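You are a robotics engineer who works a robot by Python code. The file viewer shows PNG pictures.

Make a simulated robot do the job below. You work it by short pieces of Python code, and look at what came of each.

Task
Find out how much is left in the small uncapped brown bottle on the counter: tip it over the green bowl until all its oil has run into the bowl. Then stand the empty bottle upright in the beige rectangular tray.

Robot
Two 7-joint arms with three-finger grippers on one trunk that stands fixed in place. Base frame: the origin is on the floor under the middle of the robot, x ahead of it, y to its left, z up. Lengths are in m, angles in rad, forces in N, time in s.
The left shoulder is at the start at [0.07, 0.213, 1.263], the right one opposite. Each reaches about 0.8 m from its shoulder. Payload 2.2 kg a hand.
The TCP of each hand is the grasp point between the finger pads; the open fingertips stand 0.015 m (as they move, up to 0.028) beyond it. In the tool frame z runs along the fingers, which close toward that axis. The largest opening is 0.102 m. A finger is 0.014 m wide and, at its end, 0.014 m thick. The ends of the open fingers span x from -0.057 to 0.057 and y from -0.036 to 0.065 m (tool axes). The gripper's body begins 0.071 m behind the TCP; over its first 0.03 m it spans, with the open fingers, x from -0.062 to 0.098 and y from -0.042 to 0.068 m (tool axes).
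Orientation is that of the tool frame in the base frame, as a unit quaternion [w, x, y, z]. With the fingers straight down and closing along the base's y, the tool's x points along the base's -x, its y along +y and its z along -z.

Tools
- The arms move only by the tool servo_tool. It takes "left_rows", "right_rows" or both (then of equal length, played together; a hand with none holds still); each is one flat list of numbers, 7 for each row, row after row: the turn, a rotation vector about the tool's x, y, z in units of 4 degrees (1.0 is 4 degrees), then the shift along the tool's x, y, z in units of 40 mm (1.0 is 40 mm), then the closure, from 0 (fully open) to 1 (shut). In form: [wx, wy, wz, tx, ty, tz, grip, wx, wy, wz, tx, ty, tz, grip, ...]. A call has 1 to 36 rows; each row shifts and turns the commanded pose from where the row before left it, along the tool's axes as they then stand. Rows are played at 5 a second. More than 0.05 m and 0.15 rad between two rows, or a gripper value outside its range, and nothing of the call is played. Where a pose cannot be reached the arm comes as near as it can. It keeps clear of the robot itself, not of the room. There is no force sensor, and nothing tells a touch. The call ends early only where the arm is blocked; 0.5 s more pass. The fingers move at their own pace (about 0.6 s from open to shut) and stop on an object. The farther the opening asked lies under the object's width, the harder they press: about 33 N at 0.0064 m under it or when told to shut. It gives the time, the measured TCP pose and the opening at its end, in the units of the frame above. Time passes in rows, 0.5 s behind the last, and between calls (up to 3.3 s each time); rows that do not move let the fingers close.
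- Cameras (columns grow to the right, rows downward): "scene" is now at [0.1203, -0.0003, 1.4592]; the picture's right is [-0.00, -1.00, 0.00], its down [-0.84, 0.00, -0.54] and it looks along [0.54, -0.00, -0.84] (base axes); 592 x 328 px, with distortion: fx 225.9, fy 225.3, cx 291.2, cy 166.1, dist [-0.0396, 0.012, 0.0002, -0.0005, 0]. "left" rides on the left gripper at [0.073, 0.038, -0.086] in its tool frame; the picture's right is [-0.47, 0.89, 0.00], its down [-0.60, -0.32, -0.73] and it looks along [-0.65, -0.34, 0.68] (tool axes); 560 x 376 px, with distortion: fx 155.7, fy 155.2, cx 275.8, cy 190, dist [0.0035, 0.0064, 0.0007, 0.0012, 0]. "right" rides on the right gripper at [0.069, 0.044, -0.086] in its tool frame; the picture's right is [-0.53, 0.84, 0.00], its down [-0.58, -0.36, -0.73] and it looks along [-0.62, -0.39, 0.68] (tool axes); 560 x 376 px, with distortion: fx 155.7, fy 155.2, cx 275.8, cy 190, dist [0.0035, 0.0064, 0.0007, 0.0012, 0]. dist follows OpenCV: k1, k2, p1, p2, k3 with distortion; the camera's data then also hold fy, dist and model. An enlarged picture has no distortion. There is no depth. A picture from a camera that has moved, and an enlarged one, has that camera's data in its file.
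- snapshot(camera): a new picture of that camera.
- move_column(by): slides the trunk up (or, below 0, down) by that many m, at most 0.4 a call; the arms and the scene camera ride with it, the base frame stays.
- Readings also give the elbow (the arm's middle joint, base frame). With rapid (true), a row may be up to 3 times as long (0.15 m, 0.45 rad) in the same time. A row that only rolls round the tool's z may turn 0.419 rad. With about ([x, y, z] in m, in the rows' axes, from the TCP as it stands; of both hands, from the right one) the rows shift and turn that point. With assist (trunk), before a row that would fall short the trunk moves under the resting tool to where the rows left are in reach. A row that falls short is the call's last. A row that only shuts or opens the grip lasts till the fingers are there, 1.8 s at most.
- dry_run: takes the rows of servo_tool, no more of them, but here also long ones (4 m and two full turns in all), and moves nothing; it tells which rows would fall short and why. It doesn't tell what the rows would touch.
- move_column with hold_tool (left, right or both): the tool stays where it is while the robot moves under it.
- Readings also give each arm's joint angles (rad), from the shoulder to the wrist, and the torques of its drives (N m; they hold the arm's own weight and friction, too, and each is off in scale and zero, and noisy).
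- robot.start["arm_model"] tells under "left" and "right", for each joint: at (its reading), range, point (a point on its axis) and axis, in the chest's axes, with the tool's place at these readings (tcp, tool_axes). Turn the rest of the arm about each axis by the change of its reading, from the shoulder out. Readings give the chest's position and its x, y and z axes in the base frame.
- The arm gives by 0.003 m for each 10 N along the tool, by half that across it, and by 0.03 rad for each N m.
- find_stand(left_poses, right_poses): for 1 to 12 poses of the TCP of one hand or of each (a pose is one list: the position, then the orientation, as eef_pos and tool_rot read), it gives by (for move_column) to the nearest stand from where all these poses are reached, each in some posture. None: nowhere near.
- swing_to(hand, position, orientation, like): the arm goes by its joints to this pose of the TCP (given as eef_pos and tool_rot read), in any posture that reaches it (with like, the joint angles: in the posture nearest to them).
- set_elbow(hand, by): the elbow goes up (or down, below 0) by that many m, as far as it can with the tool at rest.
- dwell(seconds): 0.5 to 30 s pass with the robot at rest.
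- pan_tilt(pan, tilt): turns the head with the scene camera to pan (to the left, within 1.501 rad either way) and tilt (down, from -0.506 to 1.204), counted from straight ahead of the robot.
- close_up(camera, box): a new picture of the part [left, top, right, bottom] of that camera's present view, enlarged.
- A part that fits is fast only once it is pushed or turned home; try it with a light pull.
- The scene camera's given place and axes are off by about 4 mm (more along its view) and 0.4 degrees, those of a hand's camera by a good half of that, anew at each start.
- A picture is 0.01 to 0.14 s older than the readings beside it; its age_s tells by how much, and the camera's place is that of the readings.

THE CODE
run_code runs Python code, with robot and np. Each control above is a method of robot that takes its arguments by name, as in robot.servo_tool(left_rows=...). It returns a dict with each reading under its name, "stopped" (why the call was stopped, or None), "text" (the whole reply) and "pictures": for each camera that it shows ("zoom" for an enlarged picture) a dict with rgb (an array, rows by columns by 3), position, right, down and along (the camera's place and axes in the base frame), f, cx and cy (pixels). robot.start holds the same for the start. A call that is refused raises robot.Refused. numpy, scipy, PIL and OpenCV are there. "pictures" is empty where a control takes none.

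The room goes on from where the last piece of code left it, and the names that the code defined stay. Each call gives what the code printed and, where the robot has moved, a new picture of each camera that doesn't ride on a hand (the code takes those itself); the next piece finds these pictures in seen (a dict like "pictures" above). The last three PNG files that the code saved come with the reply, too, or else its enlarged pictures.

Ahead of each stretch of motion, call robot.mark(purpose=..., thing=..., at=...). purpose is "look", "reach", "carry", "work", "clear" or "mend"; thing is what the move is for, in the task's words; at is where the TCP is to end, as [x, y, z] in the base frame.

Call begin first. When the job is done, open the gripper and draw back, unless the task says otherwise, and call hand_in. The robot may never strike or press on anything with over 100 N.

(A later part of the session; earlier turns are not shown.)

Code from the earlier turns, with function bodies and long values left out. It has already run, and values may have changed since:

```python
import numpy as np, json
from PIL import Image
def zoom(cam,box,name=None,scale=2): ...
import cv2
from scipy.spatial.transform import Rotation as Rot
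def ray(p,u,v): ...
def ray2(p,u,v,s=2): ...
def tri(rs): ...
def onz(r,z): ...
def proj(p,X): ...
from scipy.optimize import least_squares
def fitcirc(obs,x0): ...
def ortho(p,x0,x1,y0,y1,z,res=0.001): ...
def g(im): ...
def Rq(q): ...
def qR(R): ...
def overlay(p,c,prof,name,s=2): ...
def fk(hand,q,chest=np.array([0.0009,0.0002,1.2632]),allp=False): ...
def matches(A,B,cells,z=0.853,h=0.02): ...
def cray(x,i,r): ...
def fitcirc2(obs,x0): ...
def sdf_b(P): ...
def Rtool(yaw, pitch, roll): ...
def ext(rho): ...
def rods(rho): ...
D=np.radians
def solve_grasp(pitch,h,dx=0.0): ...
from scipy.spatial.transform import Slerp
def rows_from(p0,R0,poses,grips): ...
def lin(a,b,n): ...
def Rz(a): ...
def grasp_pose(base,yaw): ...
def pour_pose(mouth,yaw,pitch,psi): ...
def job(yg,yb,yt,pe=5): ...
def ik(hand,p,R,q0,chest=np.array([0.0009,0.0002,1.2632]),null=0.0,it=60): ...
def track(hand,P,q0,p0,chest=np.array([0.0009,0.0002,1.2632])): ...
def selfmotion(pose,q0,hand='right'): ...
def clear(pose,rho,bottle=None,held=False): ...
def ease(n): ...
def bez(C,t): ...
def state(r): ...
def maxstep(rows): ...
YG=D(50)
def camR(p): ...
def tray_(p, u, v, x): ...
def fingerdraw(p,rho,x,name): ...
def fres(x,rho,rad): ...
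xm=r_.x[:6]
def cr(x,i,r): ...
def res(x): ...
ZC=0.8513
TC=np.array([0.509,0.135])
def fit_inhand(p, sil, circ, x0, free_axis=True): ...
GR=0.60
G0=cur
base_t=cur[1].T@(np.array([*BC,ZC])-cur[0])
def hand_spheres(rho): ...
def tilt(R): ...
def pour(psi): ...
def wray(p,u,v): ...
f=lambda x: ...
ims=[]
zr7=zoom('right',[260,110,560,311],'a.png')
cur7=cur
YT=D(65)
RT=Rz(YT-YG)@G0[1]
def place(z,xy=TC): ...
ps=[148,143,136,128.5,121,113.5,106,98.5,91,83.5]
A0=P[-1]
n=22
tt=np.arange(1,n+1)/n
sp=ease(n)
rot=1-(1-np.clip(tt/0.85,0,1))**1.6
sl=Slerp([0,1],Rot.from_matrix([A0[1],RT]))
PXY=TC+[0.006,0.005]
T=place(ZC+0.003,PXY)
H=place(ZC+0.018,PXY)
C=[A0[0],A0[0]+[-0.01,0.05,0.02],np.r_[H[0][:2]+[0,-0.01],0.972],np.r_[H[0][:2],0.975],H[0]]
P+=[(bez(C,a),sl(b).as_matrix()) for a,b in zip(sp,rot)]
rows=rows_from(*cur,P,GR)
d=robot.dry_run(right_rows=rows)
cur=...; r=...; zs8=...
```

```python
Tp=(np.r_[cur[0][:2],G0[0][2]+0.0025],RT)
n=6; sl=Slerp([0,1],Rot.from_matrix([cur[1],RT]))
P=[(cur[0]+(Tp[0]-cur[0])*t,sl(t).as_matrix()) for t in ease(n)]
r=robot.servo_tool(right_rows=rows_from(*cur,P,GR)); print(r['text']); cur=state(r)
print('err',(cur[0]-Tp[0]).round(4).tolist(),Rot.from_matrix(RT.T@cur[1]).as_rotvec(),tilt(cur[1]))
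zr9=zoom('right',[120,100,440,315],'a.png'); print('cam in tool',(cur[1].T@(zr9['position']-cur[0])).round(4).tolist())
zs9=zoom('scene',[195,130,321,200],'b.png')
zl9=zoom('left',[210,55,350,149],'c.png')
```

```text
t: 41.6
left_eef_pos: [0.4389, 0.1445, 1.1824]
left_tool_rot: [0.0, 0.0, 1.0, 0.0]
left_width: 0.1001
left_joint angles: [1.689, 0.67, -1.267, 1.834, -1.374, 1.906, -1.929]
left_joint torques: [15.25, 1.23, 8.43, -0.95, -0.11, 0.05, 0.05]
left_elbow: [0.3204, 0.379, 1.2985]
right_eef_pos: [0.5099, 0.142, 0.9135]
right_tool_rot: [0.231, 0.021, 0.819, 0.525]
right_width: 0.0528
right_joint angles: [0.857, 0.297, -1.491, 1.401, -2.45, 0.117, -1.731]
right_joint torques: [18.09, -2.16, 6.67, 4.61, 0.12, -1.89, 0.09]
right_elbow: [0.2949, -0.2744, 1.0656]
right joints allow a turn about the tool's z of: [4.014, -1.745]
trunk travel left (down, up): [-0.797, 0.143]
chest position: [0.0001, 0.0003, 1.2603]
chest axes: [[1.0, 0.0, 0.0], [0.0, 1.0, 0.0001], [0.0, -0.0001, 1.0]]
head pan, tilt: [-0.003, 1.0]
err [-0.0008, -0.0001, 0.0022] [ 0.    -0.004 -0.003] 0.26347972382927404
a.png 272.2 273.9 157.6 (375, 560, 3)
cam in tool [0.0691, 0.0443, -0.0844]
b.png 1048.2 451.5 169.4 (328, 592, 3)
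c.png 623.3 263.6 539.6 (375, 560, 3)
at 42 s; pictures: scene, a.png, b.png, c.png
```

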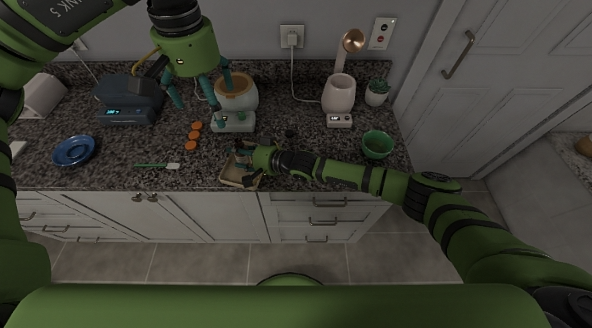

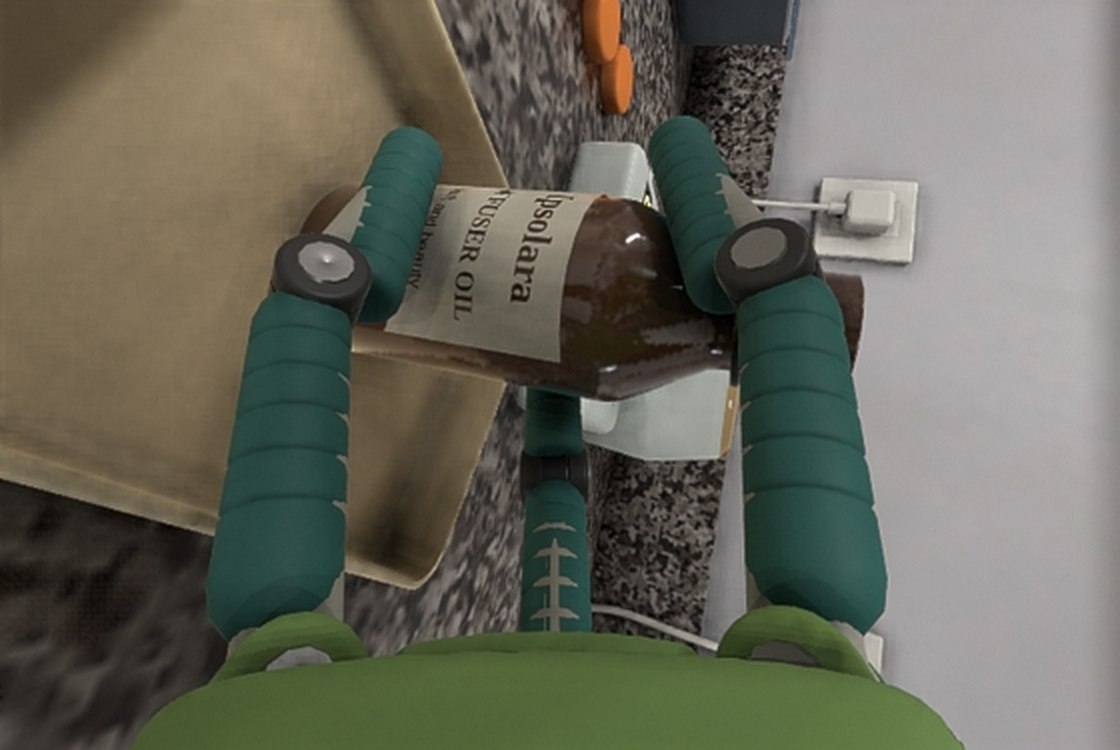

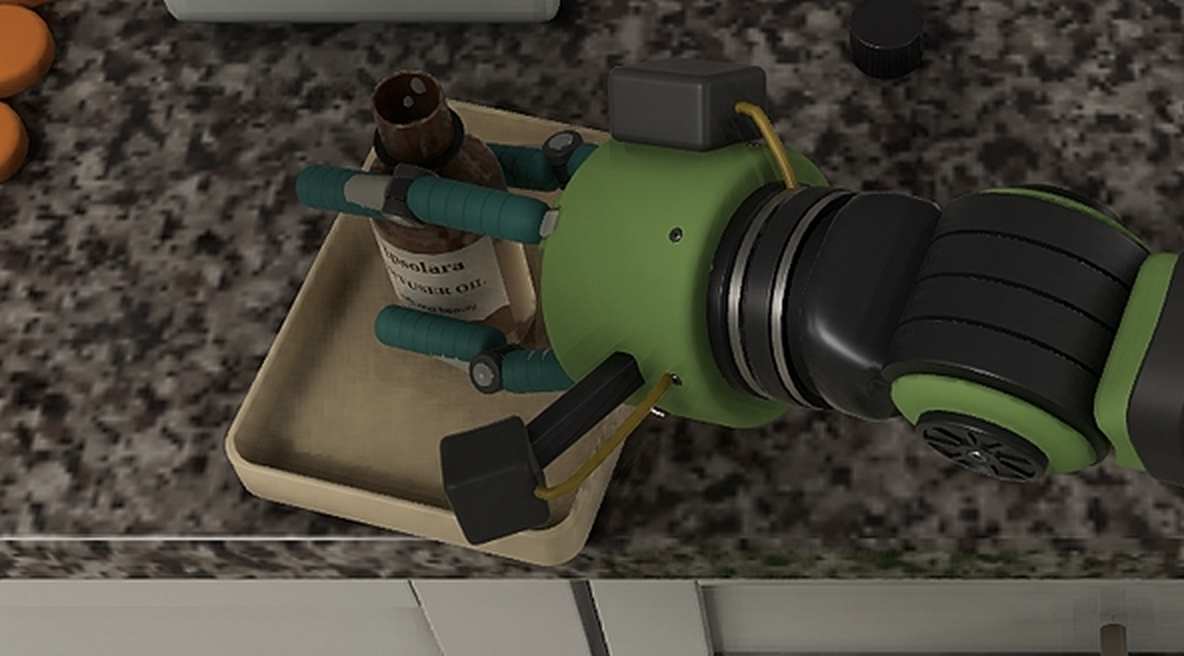

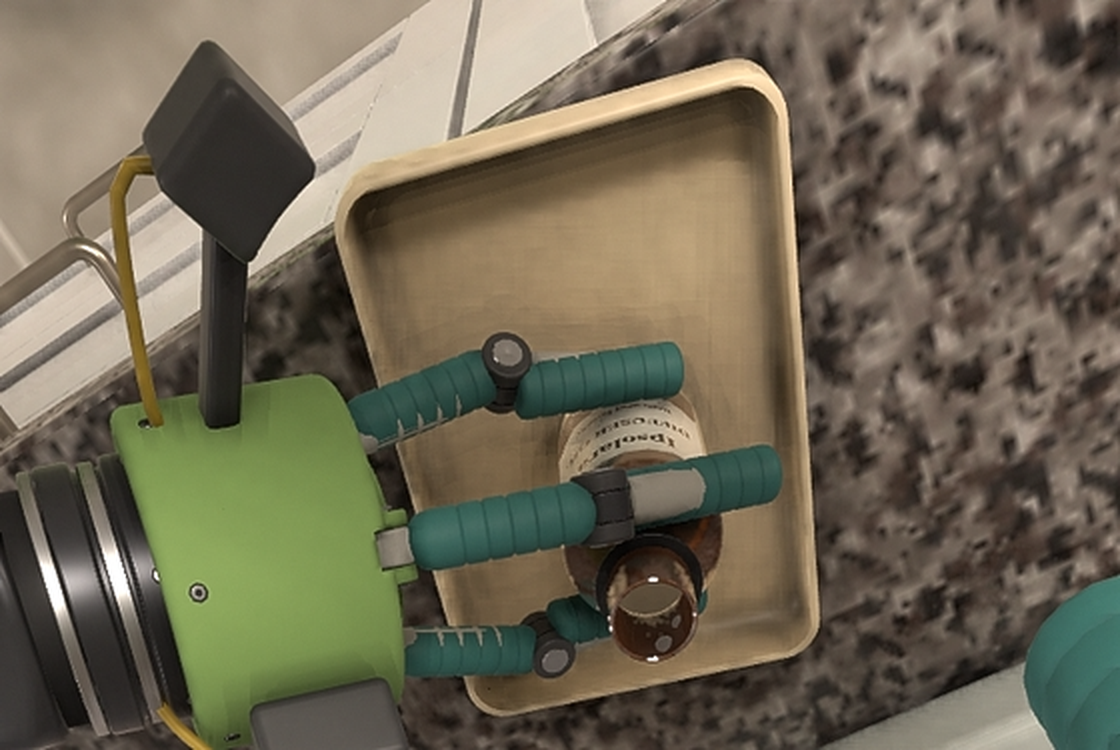

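```python
c0=cur
P=[(cur[0]+[0,0,-0.0012],cur[1]),(cur[0]+[0,0,-0.0022],cur[1])]
r=robot.servo_tool(right_rows=rows_from(*cur,P,GR)); print(r['text']); cur=state(r)
print((cur[0]-c0[0]).round(4).tolist(),Rot.from_matrix(c0[1].T@cur[1]).as_rotvec(),tilt(cur[1]))
zr10=zoom('right',[120,100,440,315],'a.png'); print('cam moved',(zr10['position']-zr9['position']).round(4).tolist())
zs10=zoom('scene',[195,130,321,200],None)
def shift(a,b,box):
    x0,y0,x1,y1=box; A=cv2.cvtColor(a['rgb'],cv2.COLOR_RGB2GRAY).astype(np.float32)[y0:y1,x0:x1]; B=cv2.cvtColor(b['rgb'],cv2.COLOR_RGB2GRAY).astype(np.float32)[y0:y1,x0:x1]
    return np.round(cv2.phaseCorrelate(A.copy(),B.copy(),cv2.createHanningWindow(A.shape[::-1],cv2.CV_32F))[0],2)
print('label in scene',shift(zs9,zs10,(185,110,265,165)),'prev',shift(zs8,zs9,(185,100,265,165)),'wrist',shift(zs9,zs10,(440,170,550,250)))
print('label in hand',shift(zr9,zr10,(220,95,290,180)))
```

```text
t: 42.1
left_eef_pos: [0.4384, 0.1447, 1.1826]
left_tool_rot: [0.0, 0.0, 1.0, 0.0]
left_width: 0.1001
left_joint angles: [1.689, 0.67, -1.267, 1.834, -1.374, 1.906, -1.929]
left_joint torques: [14.92, 1.22, 8.16, -0.65, -0.12, -0.02, 0.07]
left_elbow: [0.3204, 0.379, 1.2985]
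right_eef_pos: [0.5097, 0.1418, 0.9134]
right_tool_rot: [0.231, 0.02, 0.818, 0.527]
right_width: 0.0528
right_joint angles: [0.857, 0.297, -1.491, 1.398, -2.45, 0.11, -1.731]
right_joint torques: [15.5, -1.47, 5.33, 2.96, 0.14, -0.9, 0.07]
right_elbow: [0.2949, -0.2744, 1.0656]
right joints allow a turn about the tool's z of: [4.014, -1.745]
trunk travel left (down, up): [-0.797, 0.143]
chest position: [-0.0004, 0.0004, 1.2603]
chest axes: [[1.0, 0.0, 0.0005], [0.0, 1.0, 0.0], [-0.0005, 0.0, 1.0]]
head pan, tilt: [-0.003, 1.0]
[-0.0002, -0.0002, -0.0001] [-0.005  0.001 -0.001] 0.3860928767026801
a.png 272.2 273.9 157.6 (375, 560, 3)
cam moved [-0.0006, 0.0009, -0.0018]
None 1048.2 451.5 169.4 (328, 592, 3)
label in scene [0.86 0.12] prev [ 2.67 15.09] wrist [0.74 0.69]
label in hand [ 0.03 -0.04]
at 42 s; pictures: scene, a.png
```

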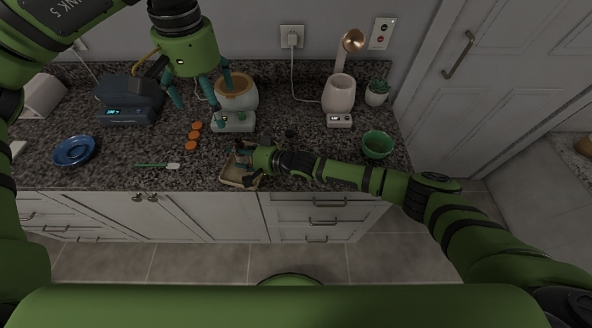

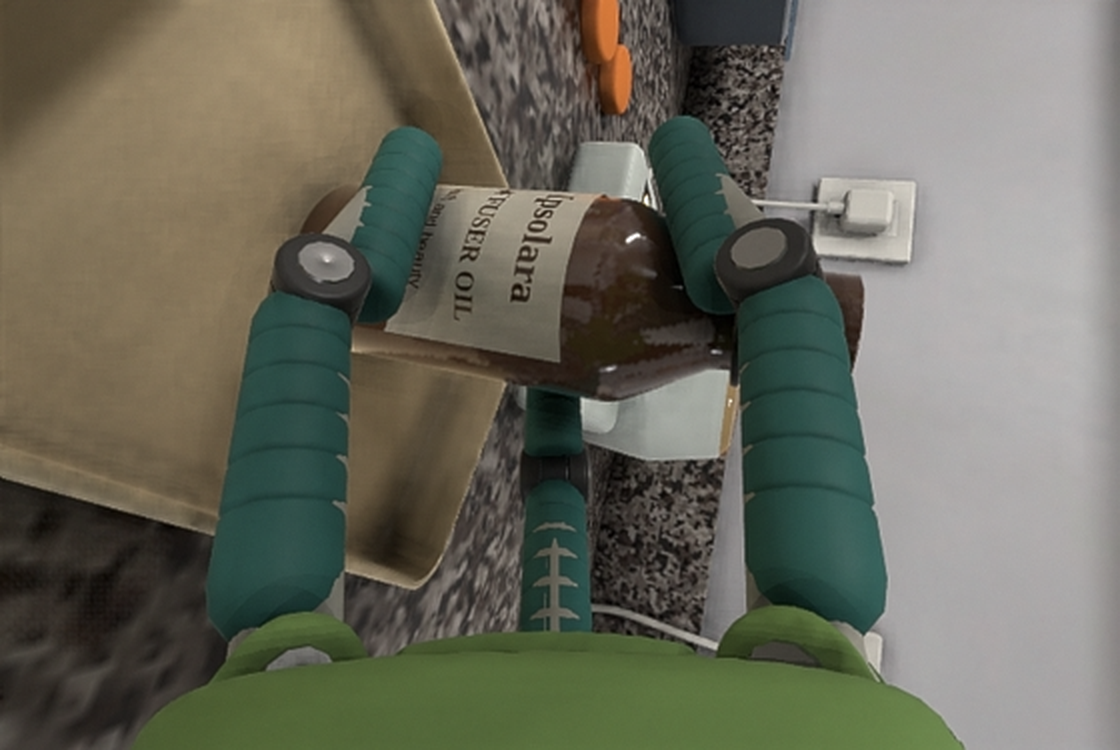

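```python
bb=cur[0]+cur[1]@base_t; print(bb)
hd=np.r_[cur[1][:2,2],0]; hd/=np.linalg.norm(hd)
endp=cur[0]-0.115*hd+[0,0,0.085]
C=[cur[0]+[0,0,0.002],cur[0]-0.025*hd+[0,0,0.028],cur[0]-0.07*hd+[0,0,0.05],endp]
n=10
P=[cur,cur,(cur[0]+[0,0,0.001],cur[1]),(cur[0]+[0,0,0.002],cur[1]),(cur[0]+[0,0,0.002],cur[1])]+[(bez(C,t),cur[1]) for t in ease(n)]
gs=[0.42,0.28,0.15,0.15,0.15]+[0.15]*5+[0.0]*5
cl=[clear(p,0.0495 if gq>0.1 else 0.058,bb) for p,gq in zip(P[2:],gs[2:])]
for c in cl: print(c)
rows=rows_from(*cur,P,gs); d=robot.dry_run(right_rows=rows); print(d['text'],maxstep(rows))
if 'every row' in d['text'] and min(min(c.values()) for c in cl)>0.004:
    robot.mark(purpose='clear',thing='empty brown bottle in the tray',at=[float(v) for v in endp])
    r=robot.servo_tool(right_rows=rows); print(r['text']); cur=state(r)
    zr11=zoom('right',[120,30,440,245],'a.png')
    zs11=zoom('scene',[200,100,410,205],'b.png')
    zl11=zoom('left',[210,55,350,149],'c.png')
```

```text
[0.517 0.14  0.856]
{'counter': 0.014, 'bottle': 0.007, 'bowl': 0.185, 'tray': 0.011}
{'counter': 0.015, 'bottle': 0.007, 'bowl': 0.185, 'tray': 0.012}
{'counter': 0.015, 'bottle': 0.007, 'bowl': 0.185, 'tray': 0.012}
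{'counter': 0.017, 'bottle': 0.008, 'bowl': 0.185, 'tray': 0.012}
{'counter': 0.023, 'bottle': 0.008, 'bowl': 0.185, 'tray': 0.012}
{'counter': 0.031, 'bottle': 0.008, 'bowl': 0.185, 'tray': 0.009}
{'counter': 0.042, 'bottle': 0.01, 'bowl': 0.185, 'tray': 0.016}
{'counter': 0.053, 'bottle': 0.023, 'bowl': 0.186, 'tray': 0.027}
{'counter': 0.062, 'bottle': 0.052, 'bowl': 0.189, 'tray': 0.03}
{'counter': 0.074, 'bottle': 0.071, 'bowl': 0.193, 'tray': 0.047}
{'counter': 0.084, 'bottle': 0.088, 'bowl': 0.196, 'tray': 0.063}
{'counter': 0.092, 'bottle': 0.1, 'bowl': 0.199, 'tray': 0.075}
{'counter': 0.094, 'bottle': 0.105, 'bowl': 0.199, 'tray': 0.079}
every row is in reach (np.float64(0.0), np.float64(0.022))
t: 46.1
left_eef_pos: [0.4388, 0.1446, 1.1824]
left_tool_rot: [0.0, 0.0, 1.0, 0.0]
left_width: 0.1001
left_joint angles: [1.689, 0.67, -1.267, 1.834, -1.374, 1.906, -1.929]
left_joint torques: [15.52, 0.81, 8.21, -0.88, -0.1, 0.12, 0.13]
left_elbow: [0.3204, 0.379, 1.2985]
right_eef_pos: [0.4603, 0.0388, 0.995]
right_tool_rot: [0.233, 0.022, 0.82, 0.523]
right_width: 0.0998
right_joint angles: [0.829, 0.726, -1.351, 1.981, -2.442, 0.311, -1.688]
right_joint torques: [15.55, 1.1, 7.17, 4.78, 0.07, -2.02, 0.04]
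right_elbow: [0.2535, -0.3933, 1.1026]
right joints allow a turn about the tool's z of: [5.236, -1.745]
trunk travel left (down, up): [-0.797, 0.143]
chest position: [0.0001, 0.0003, 1.2603]
chest axes: [[1.0, 0.0, 0.0], [0.0, 1.0, 0.0001], [0.0, -0.0001, 1.0]]
head pan, tilt: [-0.003, 1.0]
a.png 272.8 273.9 278.7 (375, 560, 3)
b.png 629.3 256.2 202.7 (328, 592, 3)
c.png 623.3 263.6 539.6 (375, 560, 3)
at 46 s; pictures: scene, a.png, b.png, c.png
```

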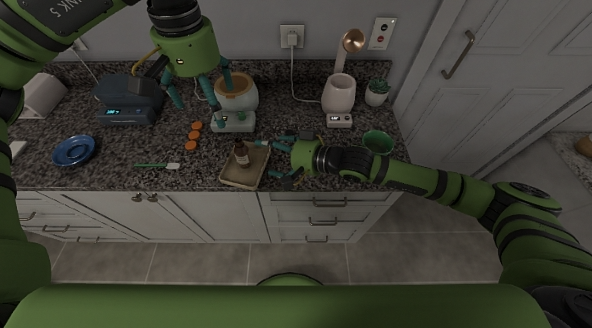

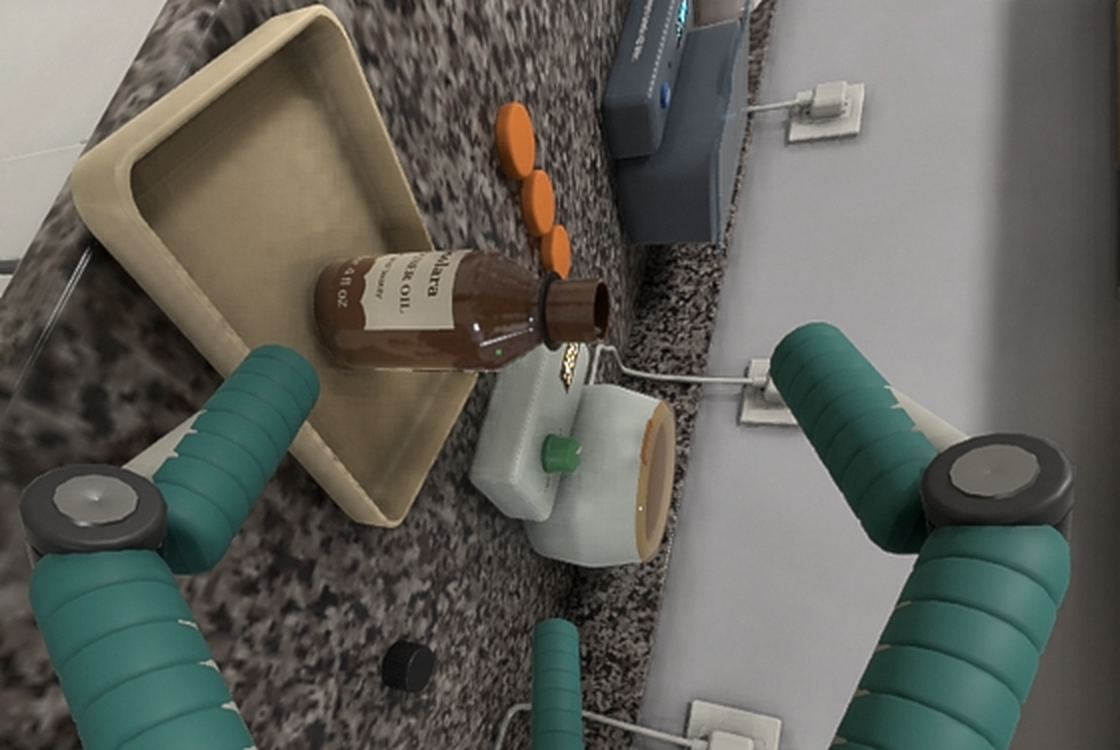

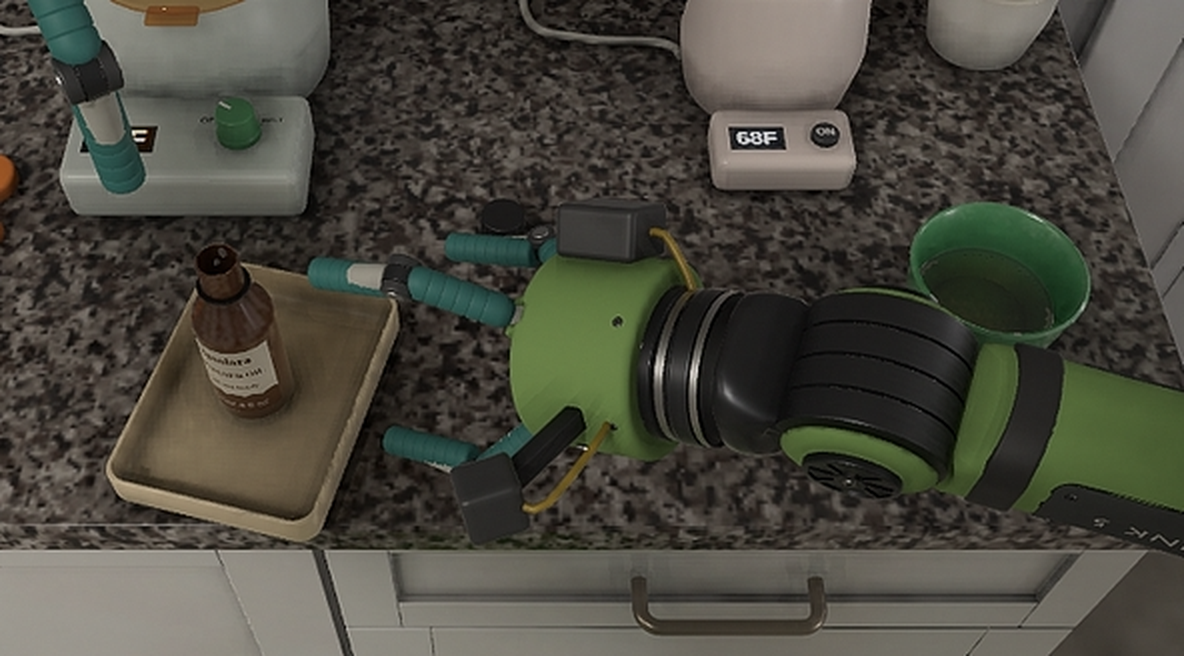

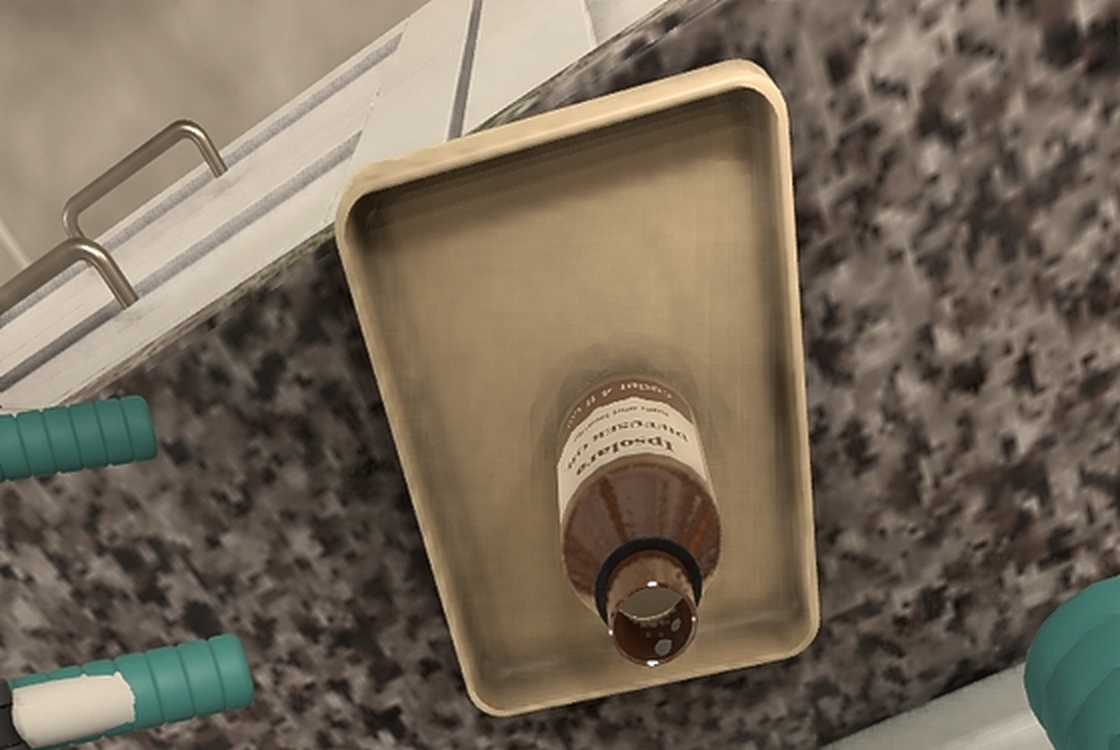

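```python
def wr7(u,v):
    o,d=tray_(zr7,u,v,xm); return cur7[0]+cur7[1]@o,cur7[1]@d
rim7=[(400,198),(480,125),(570,82),(690,65),(820,88),(920,145),(1000,240),(1023,360),(1000,470),(930,570),(810,640),(690,660),(560,645),(470,605)]
oil7=[(456,370),(480,290),(560,208),(650,173),(740,165),(850,190),(930,238),(490,475),(570,548),(660,584),(740,591),(810,582)]
bot7=[(538,370),(575,290),(650,250),(730,242),(820,262),(885,320),(905,390),(870,470),(790,515),(690,515),(590,465)]
def cf(pts,z): 
    r=least_squares(lambda x:[np.hypot(*(onz(wr7(*uv),z)[:2]-x[:2]))-x[2] for uv in pts],[.566,-.283,.04]); return r.x
c=cf(rim7,0.905); print('rim',c.round(4).tolist())
res_={}
for nm,pts in(('oil',oil7),('bottom',bot7)):
    r=least_squares(lambda x:[np.hypot(*(onz(wr7(*uv),x[0])[:2]-c[:2]))-x[1] for uv in pts],[.87,.04]); res_[nm]=r.x; print(nm,r.x.round(4).tolist(),np.abs(r.fun).max().round(4))
(z1,r1),(z0,r0)=res_['oil'],res_['bottom']; print('ml',np.pi*(z1-z0)/3*(r0*r0+r0*r1+r1*r1)*1e6)
a=zoom('scene',[330,115,428,169],'a.png'); b=zoom('left',[140,155,233,218],'b.png')
```

```text
rim [0.5646, -0.2829, 0.0492]
oil [0.8751, 0.0398] 0.0006
bottom [0.8622, 0.0279] 0.002
ml 47.19823059681053
a.png 1334.3 -229.4 309.2 (328, 592, 3)
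b.png 925.2 809.2 208.7 (375, 560, 3)
at 46 s; pictures: a.png, b.png
```

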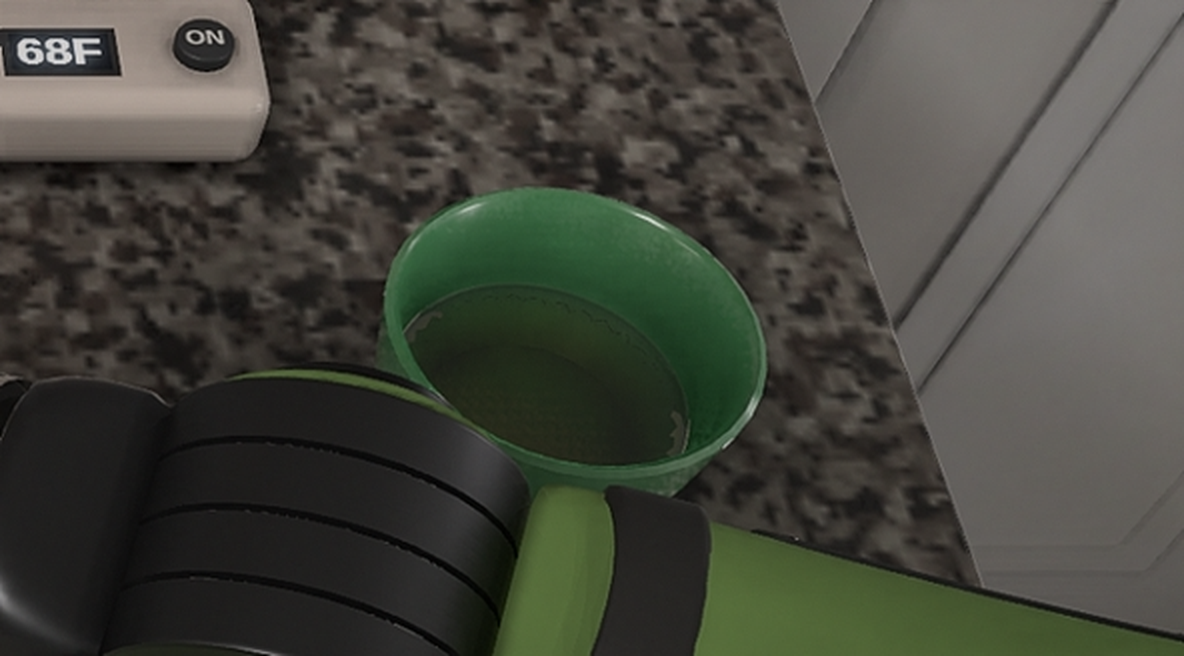

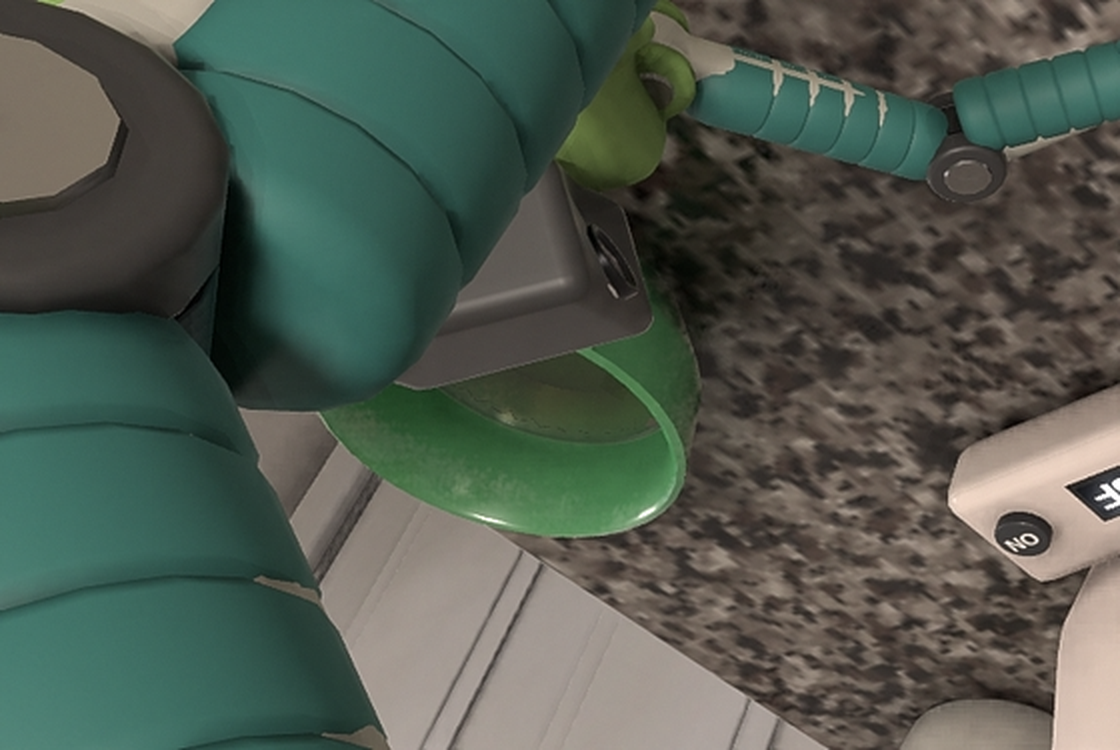

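Request:
hand_in()

```text
Handed in.
```

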